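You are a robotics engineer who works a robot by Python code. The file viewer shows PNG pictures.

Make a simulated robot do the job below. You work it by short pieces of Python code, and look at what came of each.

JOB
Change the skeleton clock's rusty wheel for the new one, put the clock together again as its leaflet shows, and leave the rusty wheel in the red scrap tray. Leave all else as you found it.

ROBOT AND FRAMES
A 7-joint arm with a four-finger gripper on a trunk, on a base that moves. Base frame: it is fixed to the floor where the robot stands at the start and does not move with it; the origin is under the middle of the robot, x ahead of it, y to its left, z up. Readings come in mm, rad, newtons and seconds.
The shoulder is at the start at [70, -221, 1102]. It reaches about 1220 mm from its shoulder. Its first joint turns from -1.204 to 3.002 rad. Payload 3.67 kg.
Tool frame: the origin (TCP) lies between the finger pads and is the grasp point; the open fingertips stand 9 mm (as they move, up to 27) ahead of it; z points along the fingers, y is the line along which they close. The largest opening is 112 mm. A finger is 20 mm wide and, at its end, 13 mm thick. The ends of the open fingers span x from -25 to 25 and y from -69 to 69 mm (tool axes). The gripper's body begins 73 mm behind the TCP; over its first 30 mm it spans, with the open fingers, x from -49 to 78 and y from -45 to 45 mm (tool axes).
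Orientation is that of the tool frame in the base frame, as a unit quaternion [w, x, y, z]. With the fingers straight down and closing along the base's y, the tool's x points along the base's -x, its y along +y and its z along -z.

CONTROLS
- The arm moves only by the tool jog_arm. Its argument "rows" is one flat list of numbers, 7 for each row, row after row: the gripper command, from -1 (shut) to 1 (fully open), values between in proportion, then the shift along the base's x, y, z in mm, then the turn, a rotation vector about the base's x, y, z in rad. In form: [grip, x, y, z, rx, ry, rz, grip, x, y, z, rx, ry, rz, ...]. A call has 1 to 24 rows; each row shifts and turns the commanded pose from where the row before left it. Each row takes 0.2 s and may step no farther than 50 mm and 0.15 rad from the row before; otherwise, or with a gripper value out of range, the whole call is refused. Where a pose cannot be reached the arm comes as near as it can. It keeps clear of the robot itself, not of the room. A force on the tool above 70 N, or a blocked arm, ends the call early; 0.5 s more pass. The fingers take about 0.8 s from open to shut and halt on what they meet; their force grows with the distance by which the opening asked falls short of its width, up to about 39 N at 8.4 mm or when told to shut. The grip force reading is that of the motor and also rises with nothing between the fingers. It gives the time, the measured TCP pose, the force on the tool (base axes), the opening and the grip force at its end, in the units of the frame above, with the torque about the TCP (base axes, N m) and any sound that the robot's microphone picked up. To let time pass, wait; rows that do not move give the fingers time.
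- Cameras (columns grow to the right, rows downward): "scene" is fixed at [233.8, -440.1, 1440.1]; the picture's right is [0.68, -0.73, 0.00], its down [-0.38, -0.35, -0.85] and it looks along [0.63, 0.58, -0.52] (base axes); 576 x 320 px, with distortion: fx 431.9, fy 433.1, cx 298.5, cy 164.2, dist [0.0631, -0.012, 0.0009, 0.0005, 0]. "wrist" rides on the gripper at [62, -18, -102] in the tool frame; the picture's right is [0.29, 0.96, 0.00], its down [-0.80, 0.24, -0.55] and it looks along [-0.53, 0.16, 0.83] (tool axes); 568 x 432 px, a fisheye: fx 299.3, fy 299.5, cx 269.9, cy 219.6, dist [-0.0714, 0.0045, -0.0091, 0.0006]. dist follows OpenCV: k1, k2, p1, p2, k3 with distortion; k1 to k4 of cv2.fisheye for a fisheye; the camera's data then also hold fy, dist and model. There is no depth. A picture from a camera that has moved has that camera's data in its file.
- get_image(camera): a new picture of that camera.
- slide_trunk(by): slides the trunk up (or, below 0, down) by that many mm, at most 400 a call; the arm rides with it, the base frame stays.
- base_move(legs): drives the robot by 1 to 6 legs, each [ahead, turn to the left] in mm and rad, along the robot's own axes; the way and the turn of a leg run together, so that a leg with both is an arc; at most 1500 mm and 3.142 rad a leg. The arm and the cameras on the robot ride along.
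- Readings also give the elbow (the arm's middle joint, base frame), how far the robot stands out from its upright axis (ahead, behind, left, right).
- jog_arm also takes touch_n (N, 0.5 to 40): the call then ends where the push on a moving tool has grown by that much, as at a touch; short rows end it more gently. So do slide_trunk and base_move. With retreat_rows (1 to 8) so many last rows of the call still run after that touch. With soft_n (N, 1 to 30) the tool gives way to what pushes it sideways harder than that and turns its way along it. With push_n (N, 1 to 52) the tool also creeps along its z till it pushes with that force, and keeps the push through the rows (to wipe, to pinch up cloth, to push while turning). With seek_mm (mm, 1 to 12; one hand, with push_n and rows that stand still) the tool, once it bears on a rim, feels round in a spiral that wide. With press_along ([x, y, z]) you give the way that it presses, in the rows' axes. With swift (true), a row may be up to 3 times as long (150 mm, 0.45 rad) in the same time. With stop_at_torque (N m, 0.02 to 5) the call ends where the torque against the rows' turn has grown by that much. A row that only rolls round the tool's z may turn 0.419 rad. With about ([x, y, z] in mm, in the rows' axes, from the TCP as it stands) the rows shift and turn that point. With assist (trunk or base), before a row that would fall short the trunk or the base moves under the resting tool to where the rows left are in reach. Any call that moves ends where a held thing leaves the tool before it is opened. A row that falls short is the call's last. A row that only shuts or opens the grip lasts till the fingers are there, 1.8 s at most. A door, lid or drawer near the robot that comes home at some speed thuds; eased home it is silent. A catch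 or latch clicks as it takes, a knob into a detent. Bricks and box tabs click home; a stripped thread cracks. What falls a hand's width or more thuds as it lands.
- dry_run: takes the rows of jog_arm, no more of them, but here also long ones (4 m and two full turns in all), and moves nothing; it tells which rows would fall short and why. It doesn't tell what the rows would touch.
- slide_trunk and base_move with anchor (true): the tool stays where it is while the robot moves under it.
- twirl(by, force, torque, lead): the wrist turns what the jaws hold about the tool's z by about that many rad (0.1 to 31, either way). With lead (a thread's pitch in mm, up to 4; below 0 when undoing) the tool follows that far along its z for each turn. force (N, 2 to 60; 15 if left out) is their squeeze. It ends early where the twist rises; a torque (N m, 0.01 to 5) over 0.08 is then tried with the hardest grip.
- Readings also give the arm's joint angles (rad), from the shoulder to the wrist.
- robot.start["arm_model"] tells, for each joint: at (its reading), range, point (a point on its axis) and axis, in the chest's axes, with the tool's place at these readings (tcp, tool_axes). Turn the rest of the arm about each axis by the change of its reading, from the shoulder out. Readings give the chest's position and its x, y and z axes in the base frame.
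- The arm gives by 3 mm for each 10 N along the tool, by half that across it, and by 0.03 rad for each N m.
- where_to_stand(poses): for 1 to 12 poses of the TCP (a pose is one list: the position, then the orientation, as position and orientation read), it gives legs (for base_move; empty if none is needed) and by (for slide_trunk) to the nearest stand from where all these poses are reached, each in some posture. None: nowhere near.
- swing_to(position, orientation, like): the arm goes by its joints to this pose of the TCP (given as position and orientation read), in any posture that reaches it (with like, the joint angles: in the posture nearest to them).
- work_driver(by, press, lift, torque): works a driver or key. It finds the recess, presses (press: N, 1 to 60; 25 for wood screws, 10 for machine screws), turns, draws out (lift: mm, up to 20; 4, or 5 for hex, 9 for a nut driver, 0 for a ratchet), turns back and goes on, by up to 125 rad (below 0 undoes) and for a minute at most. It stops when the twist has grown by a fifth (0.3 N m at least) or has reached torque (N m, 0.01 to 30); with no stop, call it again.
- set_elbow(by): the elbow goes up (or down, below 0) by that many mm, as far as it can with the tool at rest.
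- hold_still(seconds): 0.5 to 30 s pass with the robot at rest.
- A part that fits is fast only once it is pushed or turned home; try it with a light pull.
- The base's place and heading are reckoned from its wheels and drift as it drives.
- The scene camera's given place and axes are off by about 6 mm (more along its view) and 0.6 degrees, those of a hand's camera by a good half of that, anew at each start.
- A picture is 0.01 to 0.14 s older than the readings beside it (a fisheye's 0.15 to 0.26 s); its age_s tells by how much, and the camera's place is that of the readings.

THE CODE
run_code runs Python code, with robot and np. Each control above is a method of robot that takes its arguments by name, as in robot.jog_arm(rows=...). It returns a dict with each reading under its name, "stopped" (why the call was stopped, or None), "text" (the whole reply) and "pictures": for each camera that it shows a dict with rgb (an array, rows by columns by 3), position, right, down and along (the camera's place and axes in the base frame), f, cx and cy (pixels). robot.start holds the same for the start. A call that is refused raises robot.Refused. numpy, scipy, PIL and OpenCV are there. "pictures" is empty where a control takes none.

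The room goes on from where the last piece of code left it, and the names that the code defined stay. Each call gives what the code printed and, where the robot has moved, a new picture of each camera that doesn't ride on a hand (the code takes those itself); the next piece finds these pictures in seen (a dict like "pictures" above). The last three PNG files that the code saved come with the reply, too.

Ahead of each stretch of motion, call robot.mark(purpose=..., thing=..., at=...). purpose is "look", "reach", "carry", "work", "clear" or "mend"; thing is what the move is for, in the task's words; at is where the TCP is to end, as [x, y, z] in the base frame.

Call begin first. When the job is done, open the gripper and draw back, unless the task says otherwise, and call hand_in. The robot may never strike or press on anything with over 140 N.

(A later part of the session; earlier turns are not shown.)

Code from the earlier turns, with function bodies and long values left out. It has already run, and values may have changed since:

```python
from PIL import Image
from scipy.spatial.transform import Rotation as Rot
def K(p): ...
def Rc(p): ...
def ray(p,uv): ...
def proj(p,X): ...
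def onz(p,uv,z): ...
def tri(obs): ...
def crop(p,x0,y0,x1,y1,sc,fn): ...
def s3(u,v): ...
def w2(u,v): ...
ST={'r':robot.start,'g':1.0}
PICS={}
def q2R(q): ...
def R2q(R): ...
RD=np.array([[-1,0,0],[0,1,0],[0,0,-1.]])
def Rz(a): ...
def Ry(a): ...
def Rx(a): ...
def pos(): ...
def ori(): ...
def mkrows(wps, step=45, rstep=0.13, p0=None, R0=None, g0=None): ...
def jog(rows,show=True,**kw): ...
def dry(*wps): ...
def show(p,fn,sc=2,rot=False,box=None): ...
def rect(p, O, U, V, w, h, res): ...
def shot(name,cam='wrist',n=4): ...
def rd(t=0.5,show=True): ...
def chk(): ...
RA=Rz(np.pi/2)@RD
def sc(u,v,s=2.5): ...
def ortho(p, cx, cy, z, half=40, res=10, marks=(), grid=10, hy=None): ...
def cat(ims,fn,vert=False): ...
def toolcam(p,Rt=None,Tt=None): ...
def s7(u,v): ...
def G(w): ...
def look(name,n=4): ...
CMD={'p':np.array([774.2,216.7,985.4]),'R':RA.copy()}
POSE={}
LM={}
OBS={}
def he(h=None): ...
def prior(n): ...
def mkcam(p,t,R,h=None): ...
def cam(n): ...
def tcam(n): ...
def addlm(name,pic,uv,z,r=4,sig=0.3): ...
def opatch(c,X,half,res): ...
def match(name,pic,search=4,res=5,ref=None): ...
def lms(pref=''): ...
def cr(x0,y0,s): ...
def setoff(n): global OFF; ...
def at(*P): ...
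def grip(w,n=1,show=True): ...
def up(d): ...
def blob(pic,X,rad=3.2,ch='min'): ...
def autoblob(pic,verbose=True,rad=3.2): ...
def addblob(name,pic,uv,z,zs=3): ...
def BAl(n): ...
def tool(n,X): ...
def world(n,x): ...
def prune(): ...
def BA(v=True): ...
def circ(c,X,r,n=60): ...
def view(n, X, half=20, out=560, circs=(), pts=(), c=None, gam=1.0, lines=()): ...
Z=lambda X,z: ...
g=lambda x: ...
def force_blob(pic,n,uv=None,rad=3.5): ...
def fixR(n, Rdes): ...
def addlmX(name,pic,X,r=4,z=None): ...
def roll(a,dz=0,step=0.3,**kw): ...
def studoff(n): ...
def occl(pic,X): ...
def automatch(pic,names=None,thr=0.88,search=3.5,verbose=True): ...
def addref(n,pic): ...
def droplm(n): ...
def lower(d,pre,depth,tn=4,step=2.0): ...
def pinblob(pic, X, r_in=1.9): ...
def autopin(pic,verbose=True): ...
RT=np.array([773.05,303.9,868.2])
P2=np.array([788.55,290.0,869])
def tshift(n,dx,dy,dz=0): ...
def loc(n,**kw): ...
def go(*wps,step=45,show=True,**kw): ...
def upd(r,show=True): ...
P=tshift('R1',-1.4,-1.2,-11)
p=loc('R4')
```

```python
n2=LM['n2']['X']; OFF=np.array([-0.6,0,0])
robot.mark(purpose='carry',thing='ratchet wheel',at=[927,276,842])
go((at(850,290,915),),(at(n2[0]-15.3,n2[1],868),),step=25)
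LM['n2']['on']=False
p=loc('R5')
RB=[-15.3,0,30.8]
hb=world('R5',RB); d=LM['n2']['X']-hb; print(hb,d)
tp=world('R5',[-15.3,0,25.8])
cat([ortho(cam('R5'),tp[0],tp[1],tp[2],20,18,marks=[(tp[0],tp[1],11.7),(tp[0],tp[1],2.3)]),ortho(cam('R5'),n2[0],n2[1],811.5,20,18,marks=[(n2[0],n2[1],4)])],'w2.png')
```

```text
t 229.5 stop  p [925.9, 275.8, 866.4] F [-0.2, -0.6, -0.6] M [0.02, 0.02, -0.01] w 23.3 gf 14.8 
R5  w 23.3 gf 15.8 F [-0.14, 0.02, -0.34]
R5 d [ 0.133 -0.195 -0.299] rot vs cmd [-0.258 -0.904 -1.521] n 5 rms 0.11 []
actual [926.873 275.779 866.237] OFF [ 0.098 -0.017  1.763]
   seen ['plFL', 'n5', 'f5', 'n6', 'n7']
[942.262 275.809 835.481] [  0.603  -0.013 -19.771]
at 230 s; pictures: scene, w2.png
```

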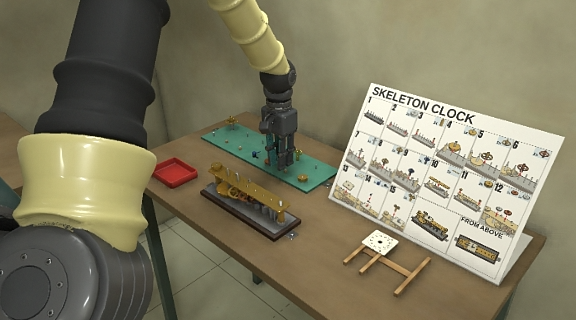

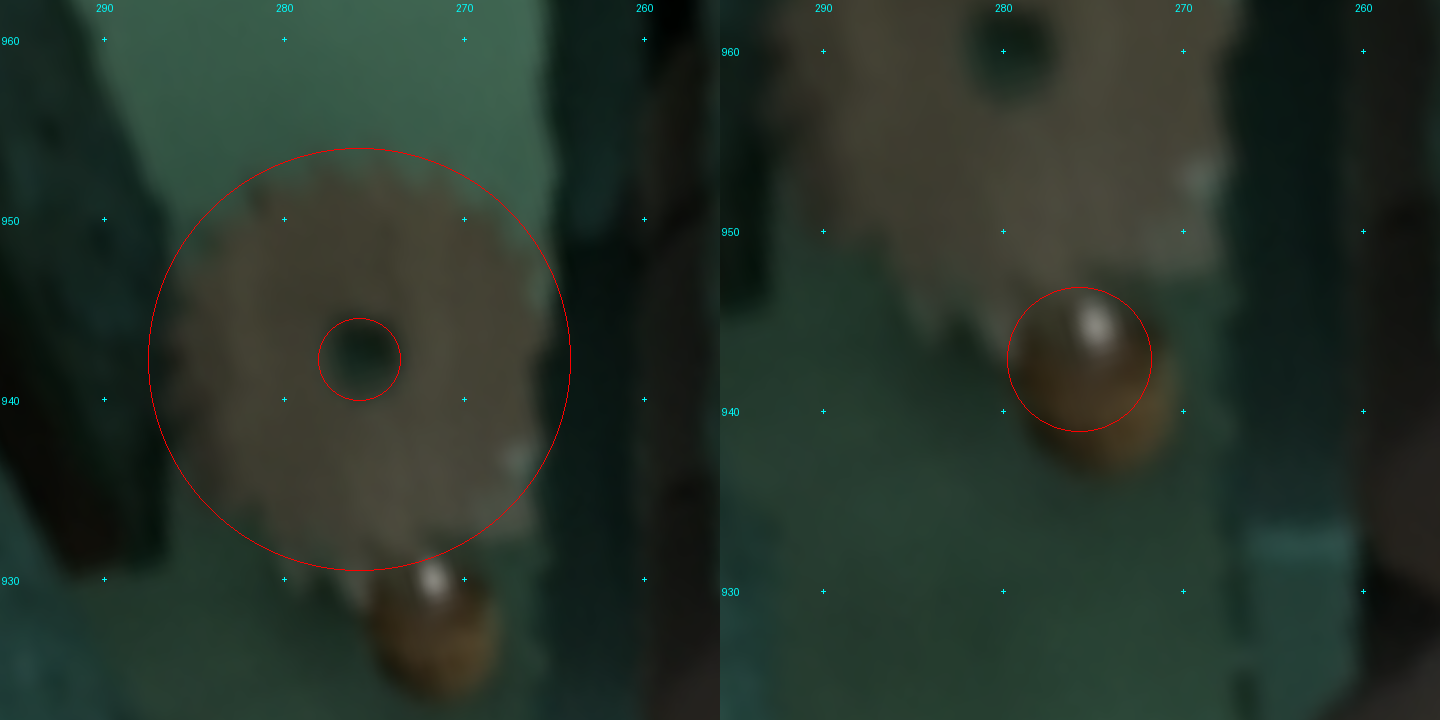

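```python
LM['n1b']=dict(X=LM['n1']['X'].copy(),ref=(None,None),r=0,on=True,z0=818,pin=True)
for pn in ['N12','H1','H2','H7','H8','H9','H10','H11','R5']: autopin(pn,False)
OBS[('R5','n2')]=(proj(cam('R5'),[944.6,275.15,811.5]),0.3)
BAl('R5'); setoff('R5'); print(LM['n1b']['X'],[k for k in OBS if k[1]=='n1b'])
RB=[-15.3,-0.1,30.8]
d=LM['n2']['X']-world('R5',RB); print(d)
go((CMD['p']+d+[0,0,2.5],),step=10)
p=loc('R6'); d=LM['n2']['X']-world('R6',RB); print(d); show(p,'w1.png',2.5)
```

```text
HE [-0.455  0.185 -0.314] [-1.029 -4.148  0.364] EXT {36.4: 27.4, 112.2: 9.8, 24.5: 27.4, 69.9: 23.5}
R5 d [ 0.268  0.391 -0.586] rot vs cmd [-0.395 -1.493 -1.449] n 7 rms 0.31 [('n2', [0.7, 0.8])]
actual [927.008 276.365 865.95 ] OFF [-0.037 -0.604  2.05 ]
[943.121 212.653 817.515] [('N12', 'n1b'), ('H1', 'n1b'), ('H2', 'n1b'), ('H7', 'n1b'), ('H8', 'n1b'), ('H9', 'n1b'), ('H10', 'n1b'), ('H11', 'n1b'), ('R5', 'n1b')]
[  0.442  -0.525 -19.497]
t 230.8 stop  p [926.8, 275.9, 850.9] F [-0.3, 0.3, 0.2] M [0.0, -0.03, 0.0] w 23.3 gf 14.9 
R6  w 23.3 gf 14.7 F [0.26, 0.27, -0.62]
R6 d [ 0.133 -0.065 -0.576] rot vs cmd [-0.918  0.401 -1.865] n 4 rms 0.06 []
actual [927.824 275.553 850.602] OFF [-0.412 -0.317  0.401]
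   seen ['n5', 'n6', 'n7', 'n1b']
[-0.312  0.305 -4.112]
at 231 s; pictures: scene, w1.png
```

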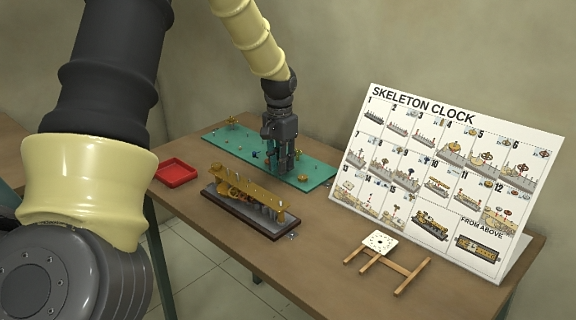

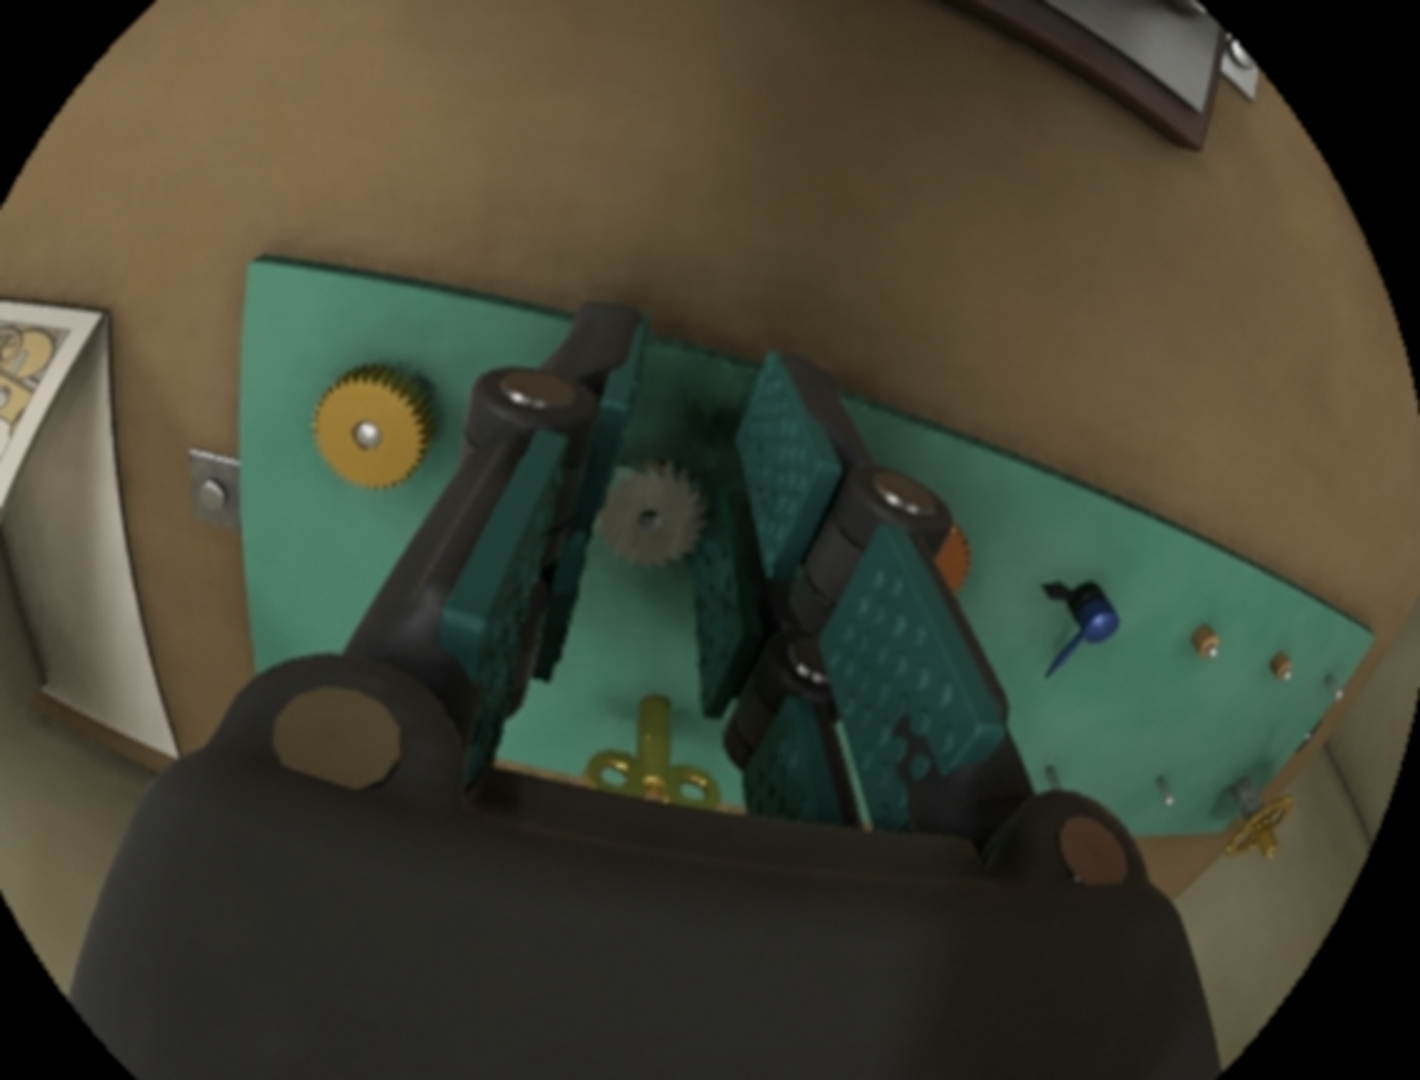

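```python
addlm('matNR0','R6',sc(249,262),805,5); addlm('tabM0','R6',sc(212,493),802,7); addlm('matNL','R6',sc(1372,632),805,6)
for pn in ['R5','H7','H8','H9','H10','H11','M4','M9']: automatch(pn,['matNR0','tabM0','matNL'],verbose=False)
r=lower(np.array([-0.2,0.05,d[2]]),1.0,9,tn=5,step=1.3)
p=loc('R7'); print(world('R7',RB),LM['n2']['X']); show(p,'w1.png',6,box=(200,130,340,260))
```

```text
t 233.4 stop stopped in row 8: the force on the tool changed by as much as was aske p [927.1, 275.9, 843.7] F [-1.6, 0.1, 1.9] M [0.0, -0.01, 0.0] w 23.3 gf 15.5 
R7  w 23.3 gf 14.8 F [1.1, 0.02, 0.56]
R7 d [ 0.026  0.106 -0.846] rot vs cmd [ 1.219 -4.214 -0.959] n 5 rms 0.06 []
actual [927.299 275.857 842.833] OFF [-0.199  0.043  0.867]
   seen ['matNR0', 'tabM0', 'n5', 'n6', 'n1b']
[942.913 275.841 812.19 ] [942.867 275.747 815.754]
at 234 s; pictures: scene, w1.png
```

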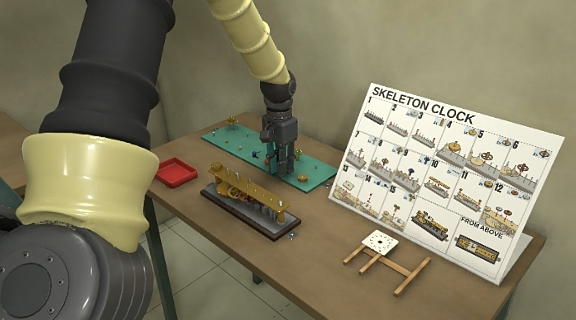

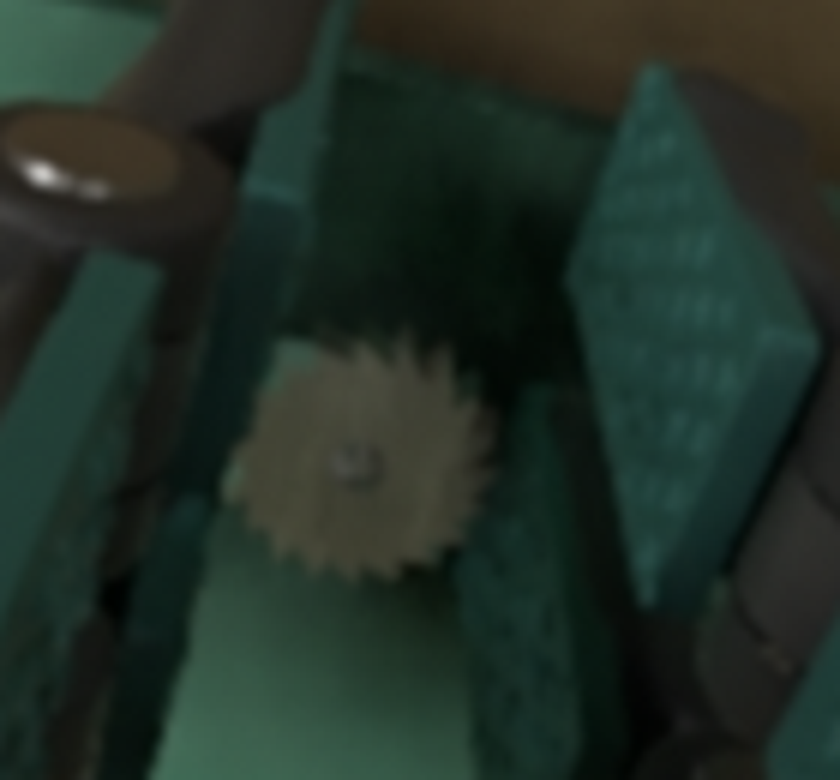

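```python
robot.mark(purpose='clear',thing='ratchet wheel',at=[927,276,865])
grip(33)
p=loc('R8')
NL=LM['nutL']['X']
robot.mark(purpose='reach',thing='left nut',at=[773,348,897])
go((up(22),None,None,25),(at(860,310,915),None,G(36)),(at(NL[0],NL[1],917),),step=35)
p=loc('Q1'); show(p,'w1.png',2.5); t=tool('Q1',LM['nutL']['X']); print(t)
```

```text
t 234.4 stop  p [925.7, 275.0, 842.5] F [0.3, 1.2, -0.1] M [0.0, -0.02, 0.01] w 33.2 gf 0.0 
R8  w 33.2 gf 0.1 F [0.14, 0.16, 0.05]
R8 d [ 0.151  0.806 -0.18 ] rot vs cmd [-4.876  2.856 -0.996] n 5 rms 0.05 []
actual [926.153 275.78  842.493] OFF [0.947 0.12  1.207]
   seen ['matNR0', 'tabM0', 'n5', 'n6', 'n1b']
t 236.8 stop  p [775.1, 347.1, 916.3] F [0.0, -0.1, -0.5] M [-0.01, -0.02, -0.03] w 36.4 gf 0.0 
Q1  w 36.4 gf 0.1 F [-0.35, -0.07, 0.02]
Q1 d [0.556 0.016 0.125] rot vs cmd [-5.203  2.762 -0.925] n 6 rms 0.27 [('matNR0', [0.7, 0.4])]
actual [775.854 348.464 916.709] OFF [-2.027 -0.359  1.498]
   seen ['plNL', 'matNR0', 'nutL', 'pin6', 'pin8', 'pin9']
[ 3.118 -0.085 40.602]
at 237 s; pictures: scene, w1.png
```

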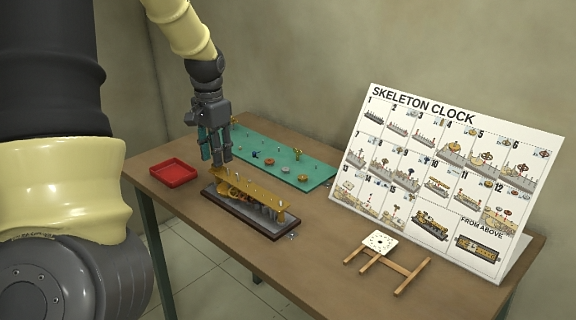

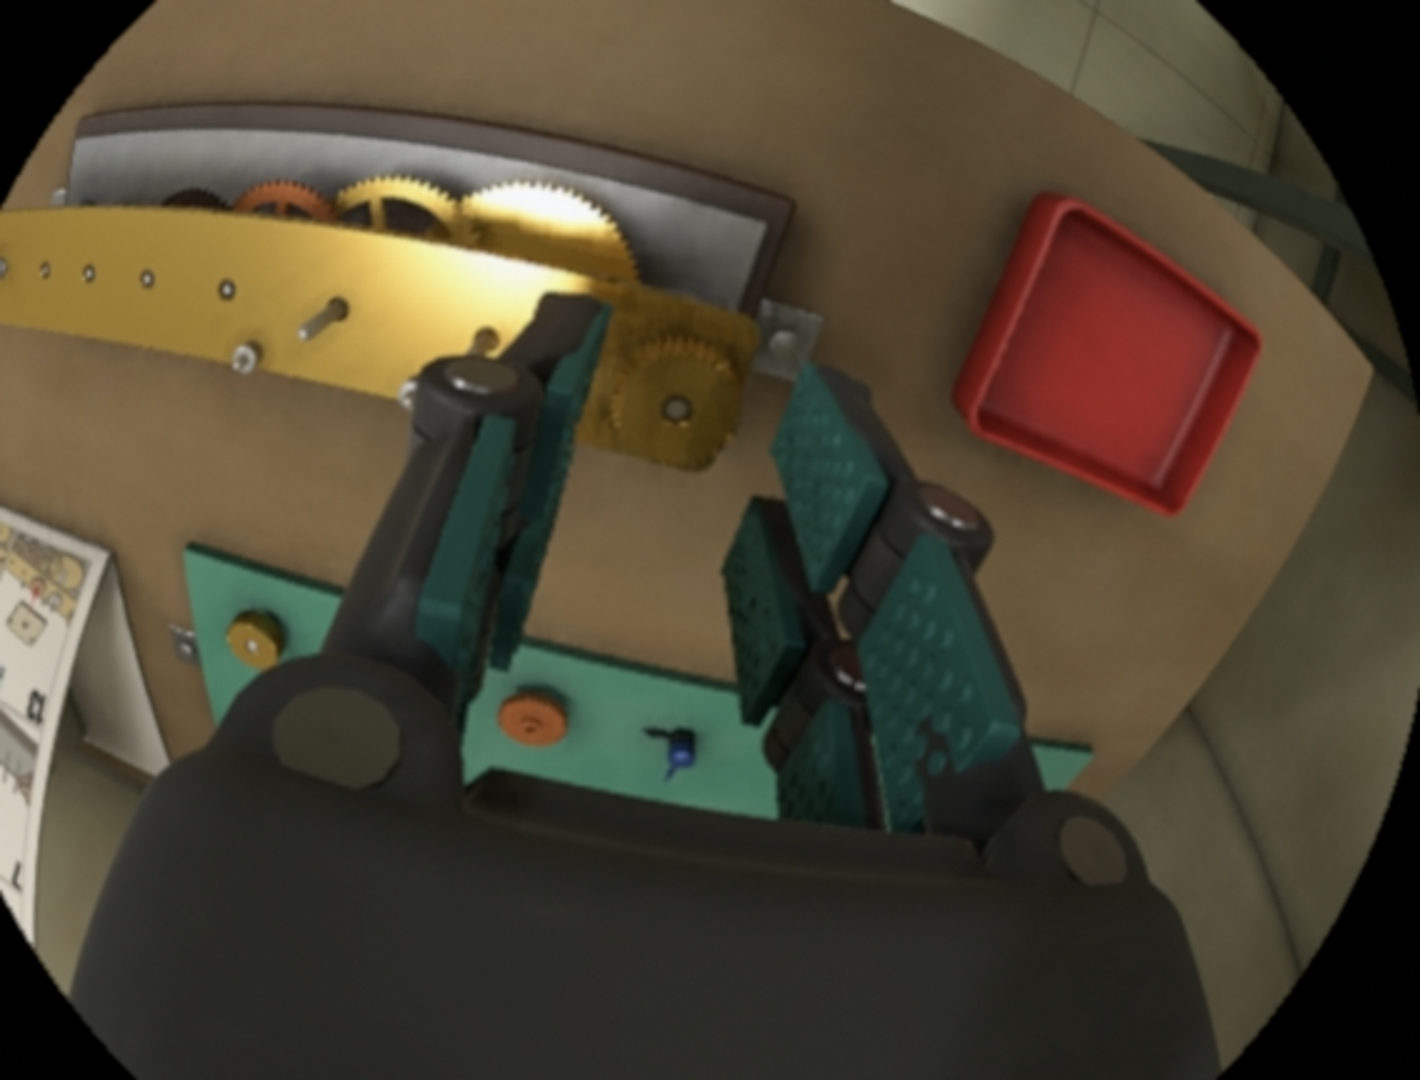

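```python
go((tshift('Q1',t[0],t[1],897-POSE['Q1'][0][2]),None,G(34)),step=10)
p=loc('Q2'); t=tool('Q2',LM['nutL']['X']); print(t)
robot.mark(purpose='work',thing='left nut',at=[773,348,902])
if np.hypot(t[0],t[1])>0.5: go((tshift('Q2',t[0],t[1],0),None,G(29)))
r=upd(robot.twirl(by=-30,force=15,lead=-1.0)); print(r['text'][-120:])
CMD['p']=pos();CMD['R']=ori()
p=look('Q3'); show(p,'w1.png',5,box=(170,60,370,260))
```

```text
t 238.2 stop  p [770.9, 347.7, 898.1] F [0.3, 0.8, 0.3] M [0.05, 0.01, 0.02] w 34.3 gf 0.1 
Q2  w 34.3 gf 0.0 F [0.01, -0.18, -0.32]
Q2 d [ 0.256  1.46  -0.222] rot vs cmd [-2.926  3.583 -0.504] n 6 rms 0.22 []
actual [771.409 348.826 898.172] OFF [-0.7   -0.815  0.326]
   seen ['plNL', 'matNR0', 'nutL', 'pin6', 'pin8', 'pin9']
[-1.381 -0.66  22.097]
t 239.3 stop  p [771.8, 347.0, 897.0] F [0.0, 0.0, 0.8] M [-0.01, 0.0, -0.01] w 28.5 gf 0.0 
t 300.1 stop  p [771.5, 348.6, 900.5] F [-1.0, 0.1, 0.3] M [-0.02, 0.01, 0.02] w 35.1 gf 0.1 
 axes: [[0.8157, 0.5785, -0.0002], [-0.5785, 0.8157, 0.0004], [0.0004, -0.0002, 1.0]]
fingers rolled: -16.947
strokes: 6
Q3 read [771.5 348.6 900.5] cam [770.427 347.717 899.433] cmd [771.5 348.6 900.5] w 35.1 gf 0.1 F [0.28, 0.3, -0.25] dR [0. 0. 0.] [ 0.002 -0.002 -0.004]
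at 301 s; pictures: scene, w1.png
```

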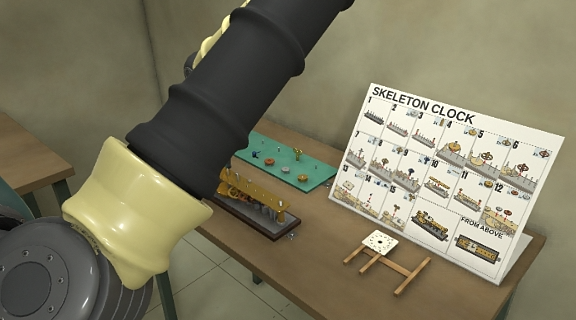

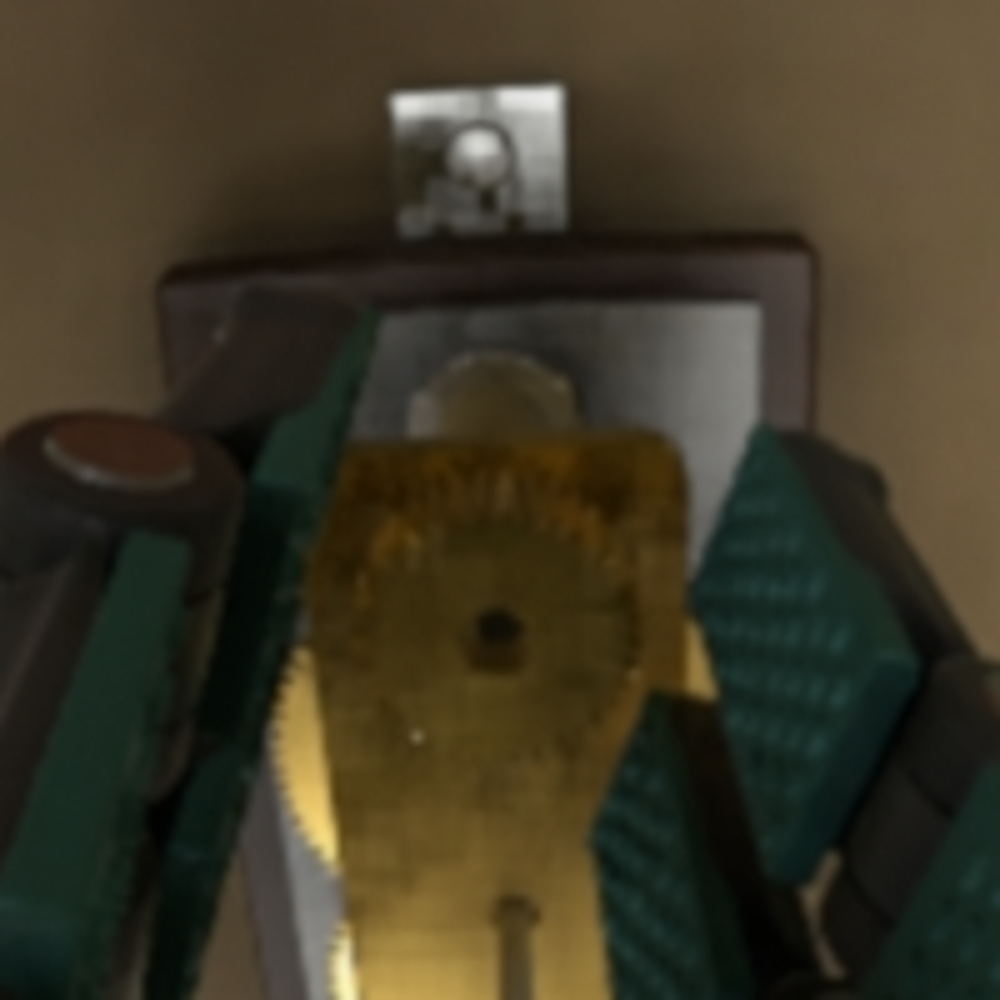

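```python
r=upd(robot.twirl(by=-20,force=15,lead=-1.0)); print(r['text'][-120:]); print(r['joint angles'],r['orientation'])
CMD['p']=pos();CMD['R']=ori()
p=look('Q4'); show(p,'w1.png',5,box=(170,60,370,260))
print(np.degrees(Rot.from_matrix(ori()@RD.T).as_rotvec()))
```

```text
t 338.4 stop it has come off its thread and is still held p [771.1, 348.3, 907.3] F [-0.5, 0.1, -1.1] M [-0.02, 0.0, -0.01] w 23.3 gf 38.6 
0.0004], [0.0004, -0.0001, 1.0]]
fingers rolled: -9.425
strokes: 4
stopped: it has come off its thread and is still held
[2.346, 0.534, 0.604, 1.99, -1.061, -0.92, -2.81] [-0.003, 0.814, 0.581, 0.004]
Q4 read [771.1 348.2 907.4] cam [771.259 346.754 907.056] cmd [771.1 348.3 907.3] w 23.3 gf 38.8 F [-0.03, 0.3, -0.58] dR [0. 0. 0.] [ 0.001  0.001 -0.   ]
[   0.535    0.402 -108.964]
at 339 s; pictures: scene, w1.png
```

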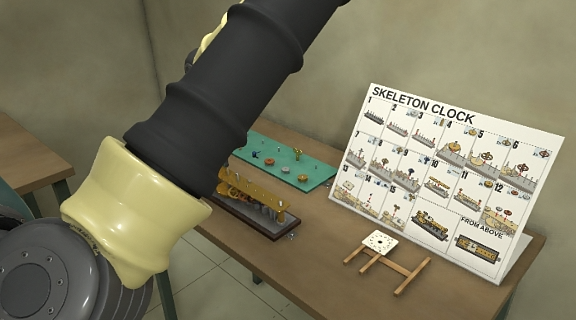

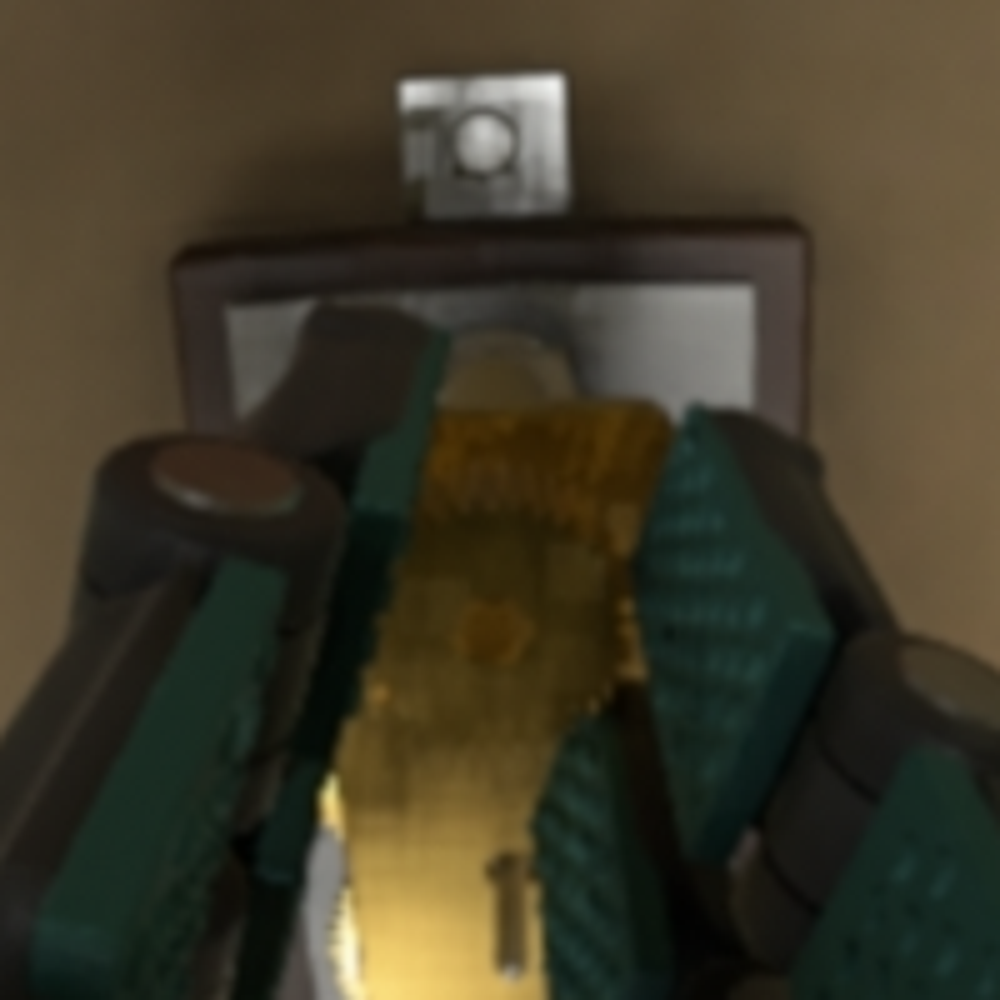

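```python
robot.mark(purpose='carry',thing='left nut',at=[942,593,840])
LM['nutL']['on']=False
OFF=np.array([-0.5,0,0]); n7=LM['n7']['X']; print(n7)
go((up(16),None,None,8),(at(860,470,915),Rz(2.95)@RD,None,20),(at(n7[0],n7[1],880),RA,None,20))
p=loc('Q5'); show(p,'w1.png',2.5)
NB=[0,0,34.8]
nb=world('Q5',NB); print(nb,LM['n7']['X']-nb); print(ST['r']['joint angles'])
```

```text
[941.079 590.825 817.835]
t 344.3 stop  p [935.5, 579.8, 883.7] F [0.1, -0.5, -0.2] M [0.01, 0.02, -0.02] w 29.3 gf 0.0 
t 345.0 stop  p [943.2, 588.8, 879.5] F [1.0, -0.2, -0.8] M [0.0, 0.0, 0.02] w 29.3 gf 0.1 
Q5  w 29.3 gf 0.0 F [0.22, -0.35, -0.1]
Q5 d [ 0.276 -0.121  0.187] rot vs cmd [1.944 3.405 2.98 ] n 2 rms 0.10 []
actual [943.133 589.915 880.41 ] OFF [-2.554  0.91  -0.41 ]
   seen ['n6', 'n7']
[943.014 589.982 845.611] [ -2.159   0.014 -27.344]
[2.072, -0.063, 0.25, 1.065, -0.216, -1.028, -0.668]
at 345 s; pictures: scene, w1.png
```

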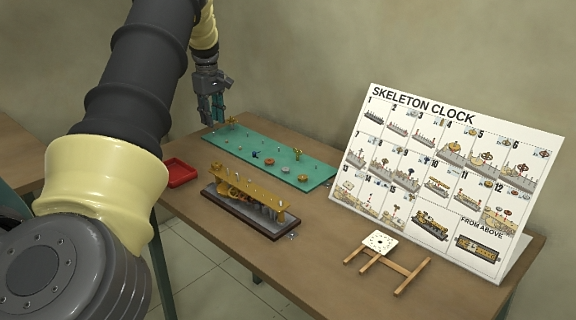

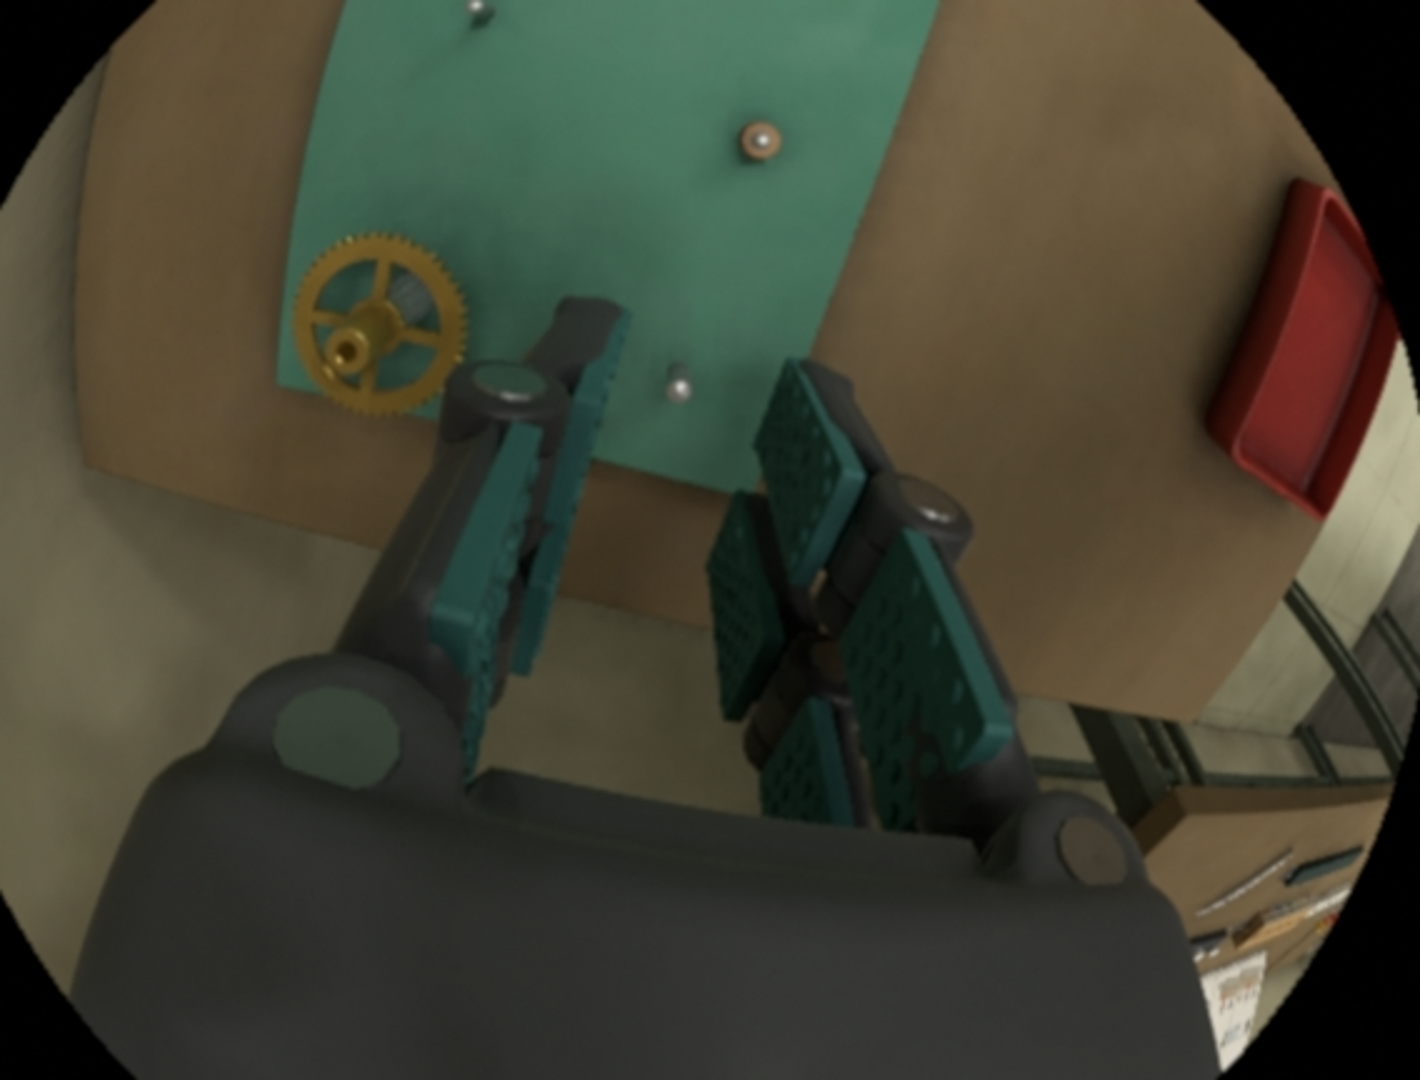

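```python
S=shot('S5','scene',10)
cat([Image.fromarray(S['rgb']).crop((195,148,255,203)).resize((840,770),Image.BICUBIC),Image.fromarray(PICS['S1']['rgb']).crop((195,148,255,203)).resize((840,770),Image.BICUBIC)],'s.png')
def twirl(**kw):
    r=upd(robot.twirl(**kw)); print(r['text'][r['text'].find('fingers rolled'):]); CMD['p']=pos();CMD['R']=ori()
    ST['g']=G(17) if r['grip_force']>3 else G(r['grip_width'])
    return r
# the new wheel is in view: keep its measurements
NW=onz(cam('Q5'),sc(380,323),836); print(NW)
cat([view(n,[1012.5,585,830],30,560,gam=0.8) for n in ['Q5','M9','H7']],'w1.png')
```

```text
[1009.992  585.243  836.   ]
at 345 s; pictures: s.png, w1.png
```

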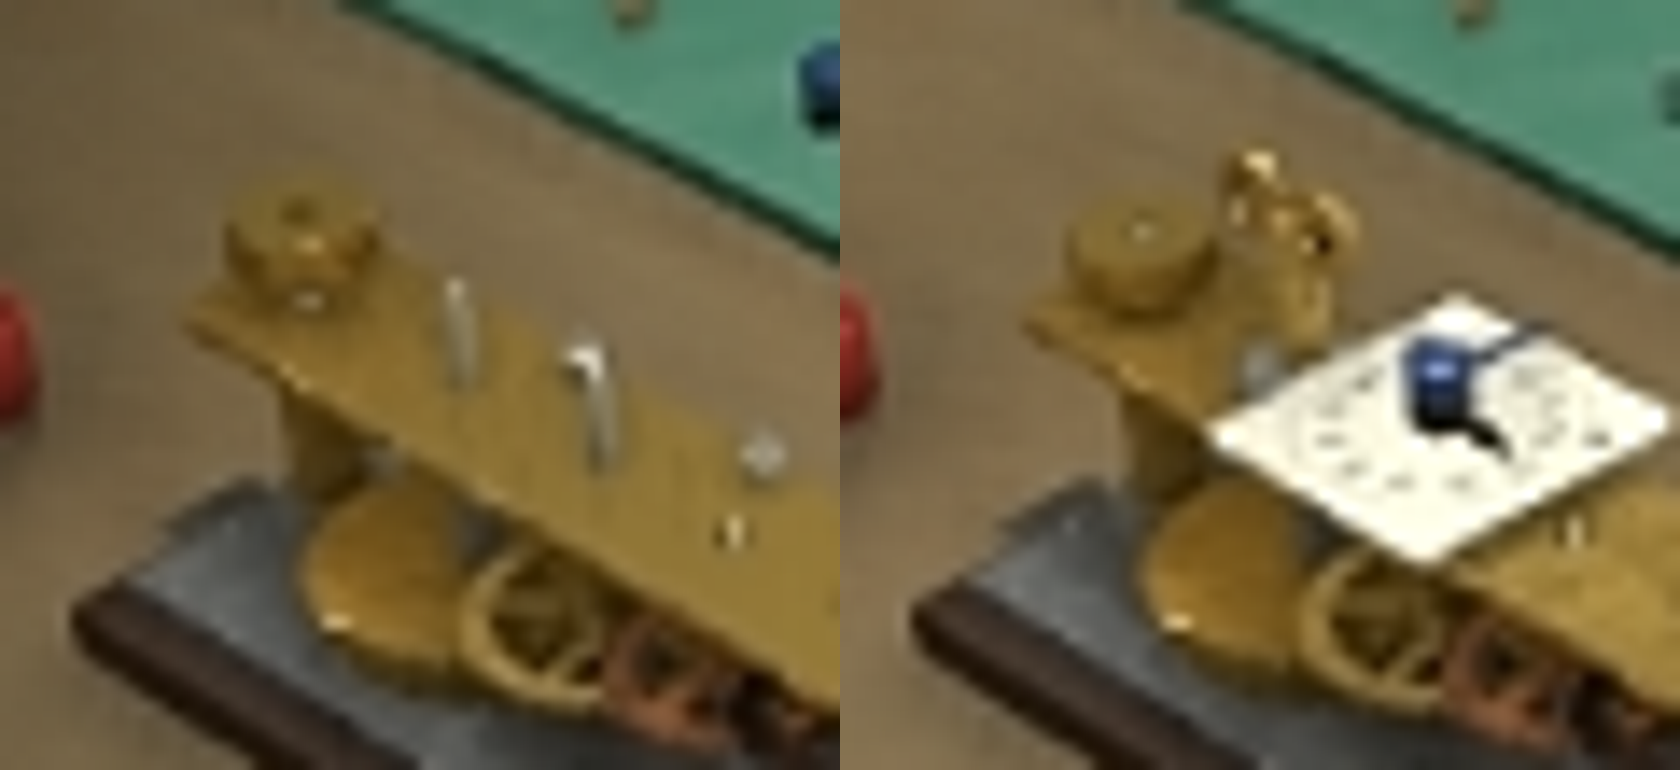

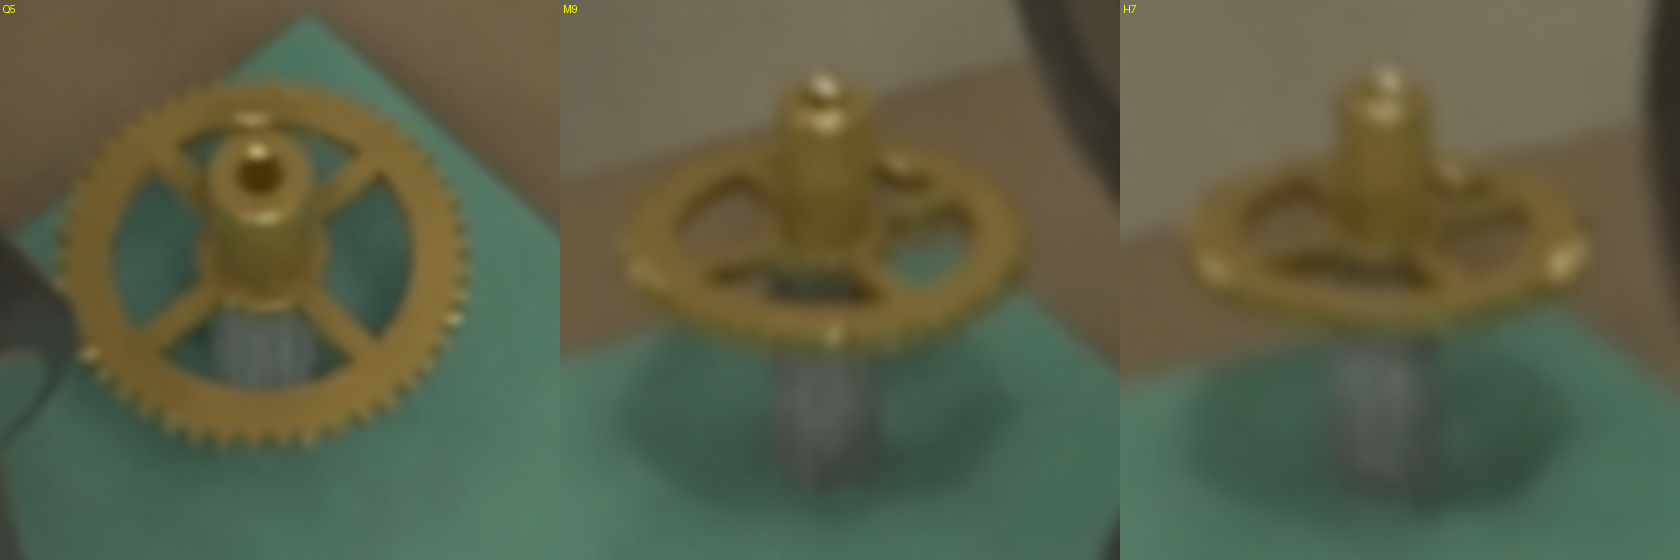

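```python
robot.mark(purpose='mend',thing='left nut',at=[773,348,901])
OFF=np.array([-1.0,0,0])
go((at(900,530,915),None,G(36)),(at(NL[0],NL[1],921),),step=40)
p=loc('Q6'); show(p,'w1.png',2.5); t=tool('Q6',LM['nutL']['X']); print(t)
cat([ortho(cam('Q6'),773,348,881,20,18,marks=[(LM['nutL']['X'][0],LM['nutL']['X'][1],13.5),(LM['nutL']['X'][0],LM['nutL']['X'][1],3)])],'w2.png')
```

```text
t 347.7 stop  p [772.3, 346.9, 920.0] F [-0.7, -0.2, -1.0] M [0.0, -0.01, 0.0] w 36.4 gf 0.0 
Q6  w 36.4 gf 0.0 F [-0.08, -0.11, 0.39]
Q6 d [-0.077 -0.144  0.535] rot vs cmd [-3.515 -1.913  2.949] n 6 rms 0.09 []
actual [772.173 346.26  919.827] OFF [-0.293  1.725  1.173]
   seen ['plNL', 'f3', 'f4', 'n5', 'f5', 'n6']
[-2.013 -0.589 43.795]
at 348 s; pictures: scene, w1.png, w2.png
```

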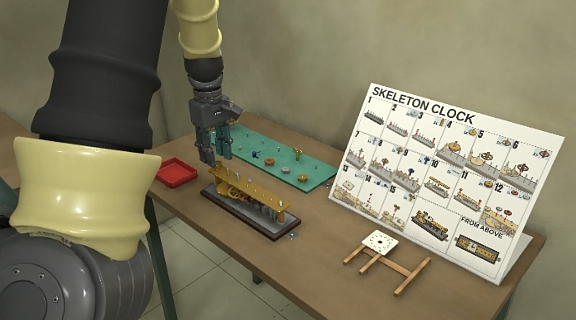

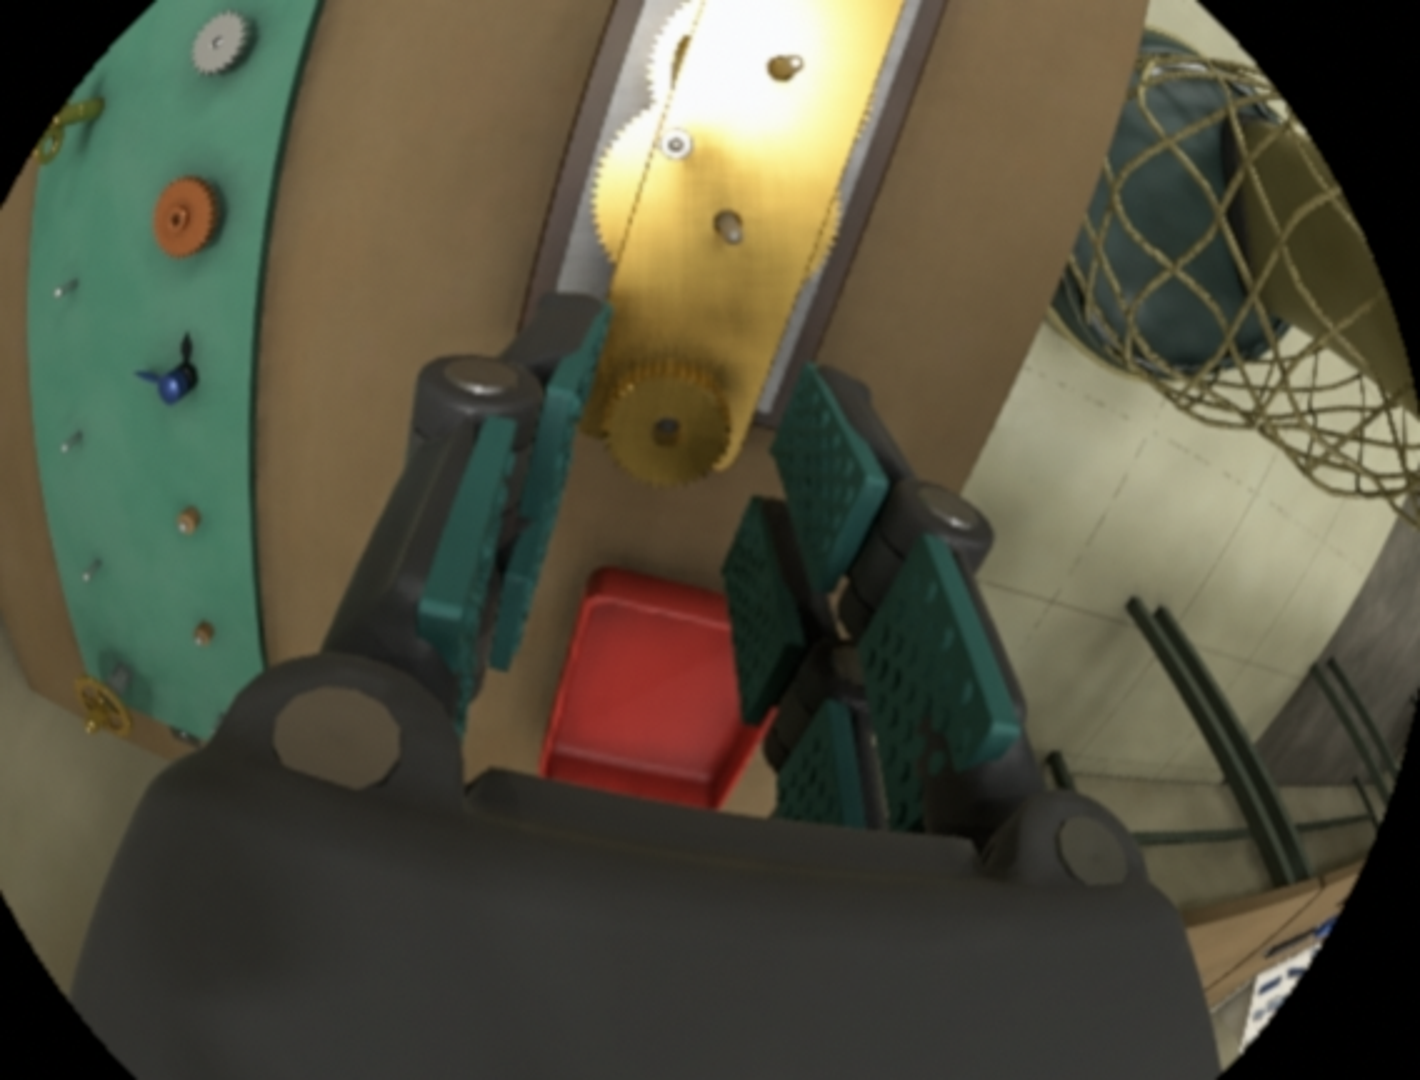

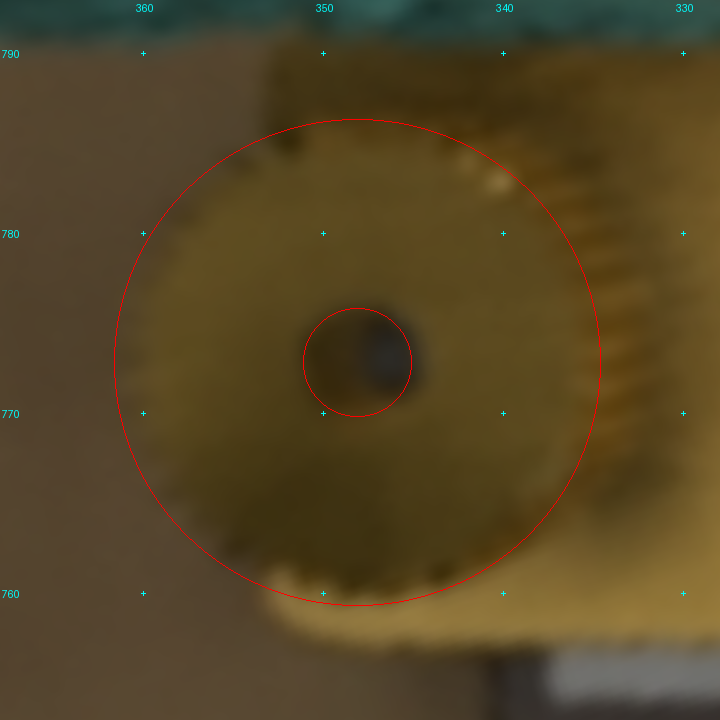

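```python
go((tshift('Q6',t[0]+0.3,t[1],901.3-POSE['Q6'][0][2]),None,G(32)),step=10)
grip(17.5)
p=loc('Q7'); print(tool('Q7',LM['nutL']['X']))
robot.mark(purpose='carry',thing='left nut',at=[942,590,840])
r=go((up(6),None,None,2),(up(14),None,None,4),touch_n=10)
if not r['stopped']:
    OFF=np.array([-2.0,0.9,-0.4]); n7=LM['n7']['X']
    go((up(8),),(at(880,500,915),),(at(n7[0],n7[1],868),),step=35)
    p=loc('Q8'); show(p,'w1.png',2.5); print(LM['n7']['X']-world('Q8',NB))
```

```text
t 349.1 stop  p [774.0, 347.3, 902.5] F [0.4, 0.1, 0.0] M [0.03, 0.0, -0.02] w 32.4 gf 0.1 
t 349.9 stop  p [771.5, 347.2, 903.2] F [-3.5, -1.7, 0.8] M [-0.03, 0.02, 0.02] w 23.3 gf 22.4 
Q7  w 23.3 gf 23.2 F [-3.34, -1.11, 0.59]
Q7 d [ 0.071 -0.013 -0.042] rot vs cmd [-5.02   4.078  2.249] n 3 rms 0.09 []
actual [772.502 348.097 903.357] OFF [-0.038  1.603 -0.883]
   seen ['f4', 'n5', 'f5']
[-0.163 -0.453 27.338]
t 352.1 stop  p [774.1, 348.4, 916.7] F [0.4, 0.2, -0.9] M [0.0, 0.0, 0.04] w 23.3 gf 22.9 
t 354.7 stop  p [938.6, 590.3, 868.2] F [-0.7, 0.1, 0.0] M [-0.01, -0.02, -0.02] w 23.3 gf 22.3 
Q8  w 23.3 gf 22.2 F [-0.16, 0.11, -0.57]
Q8 d [ 0.676 -0.388 -0.07 ] rot vs cmd [ 0.351 -0.506  4.222] n 1 rms 0.07 []
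actual [940.143 590.124 868.151] OFF [-1.296  0.767 -0.551]
   seen ['n6']
[  0.611  -0.05  -15.132]
at 355 s; pictures: scene, w1.png
```

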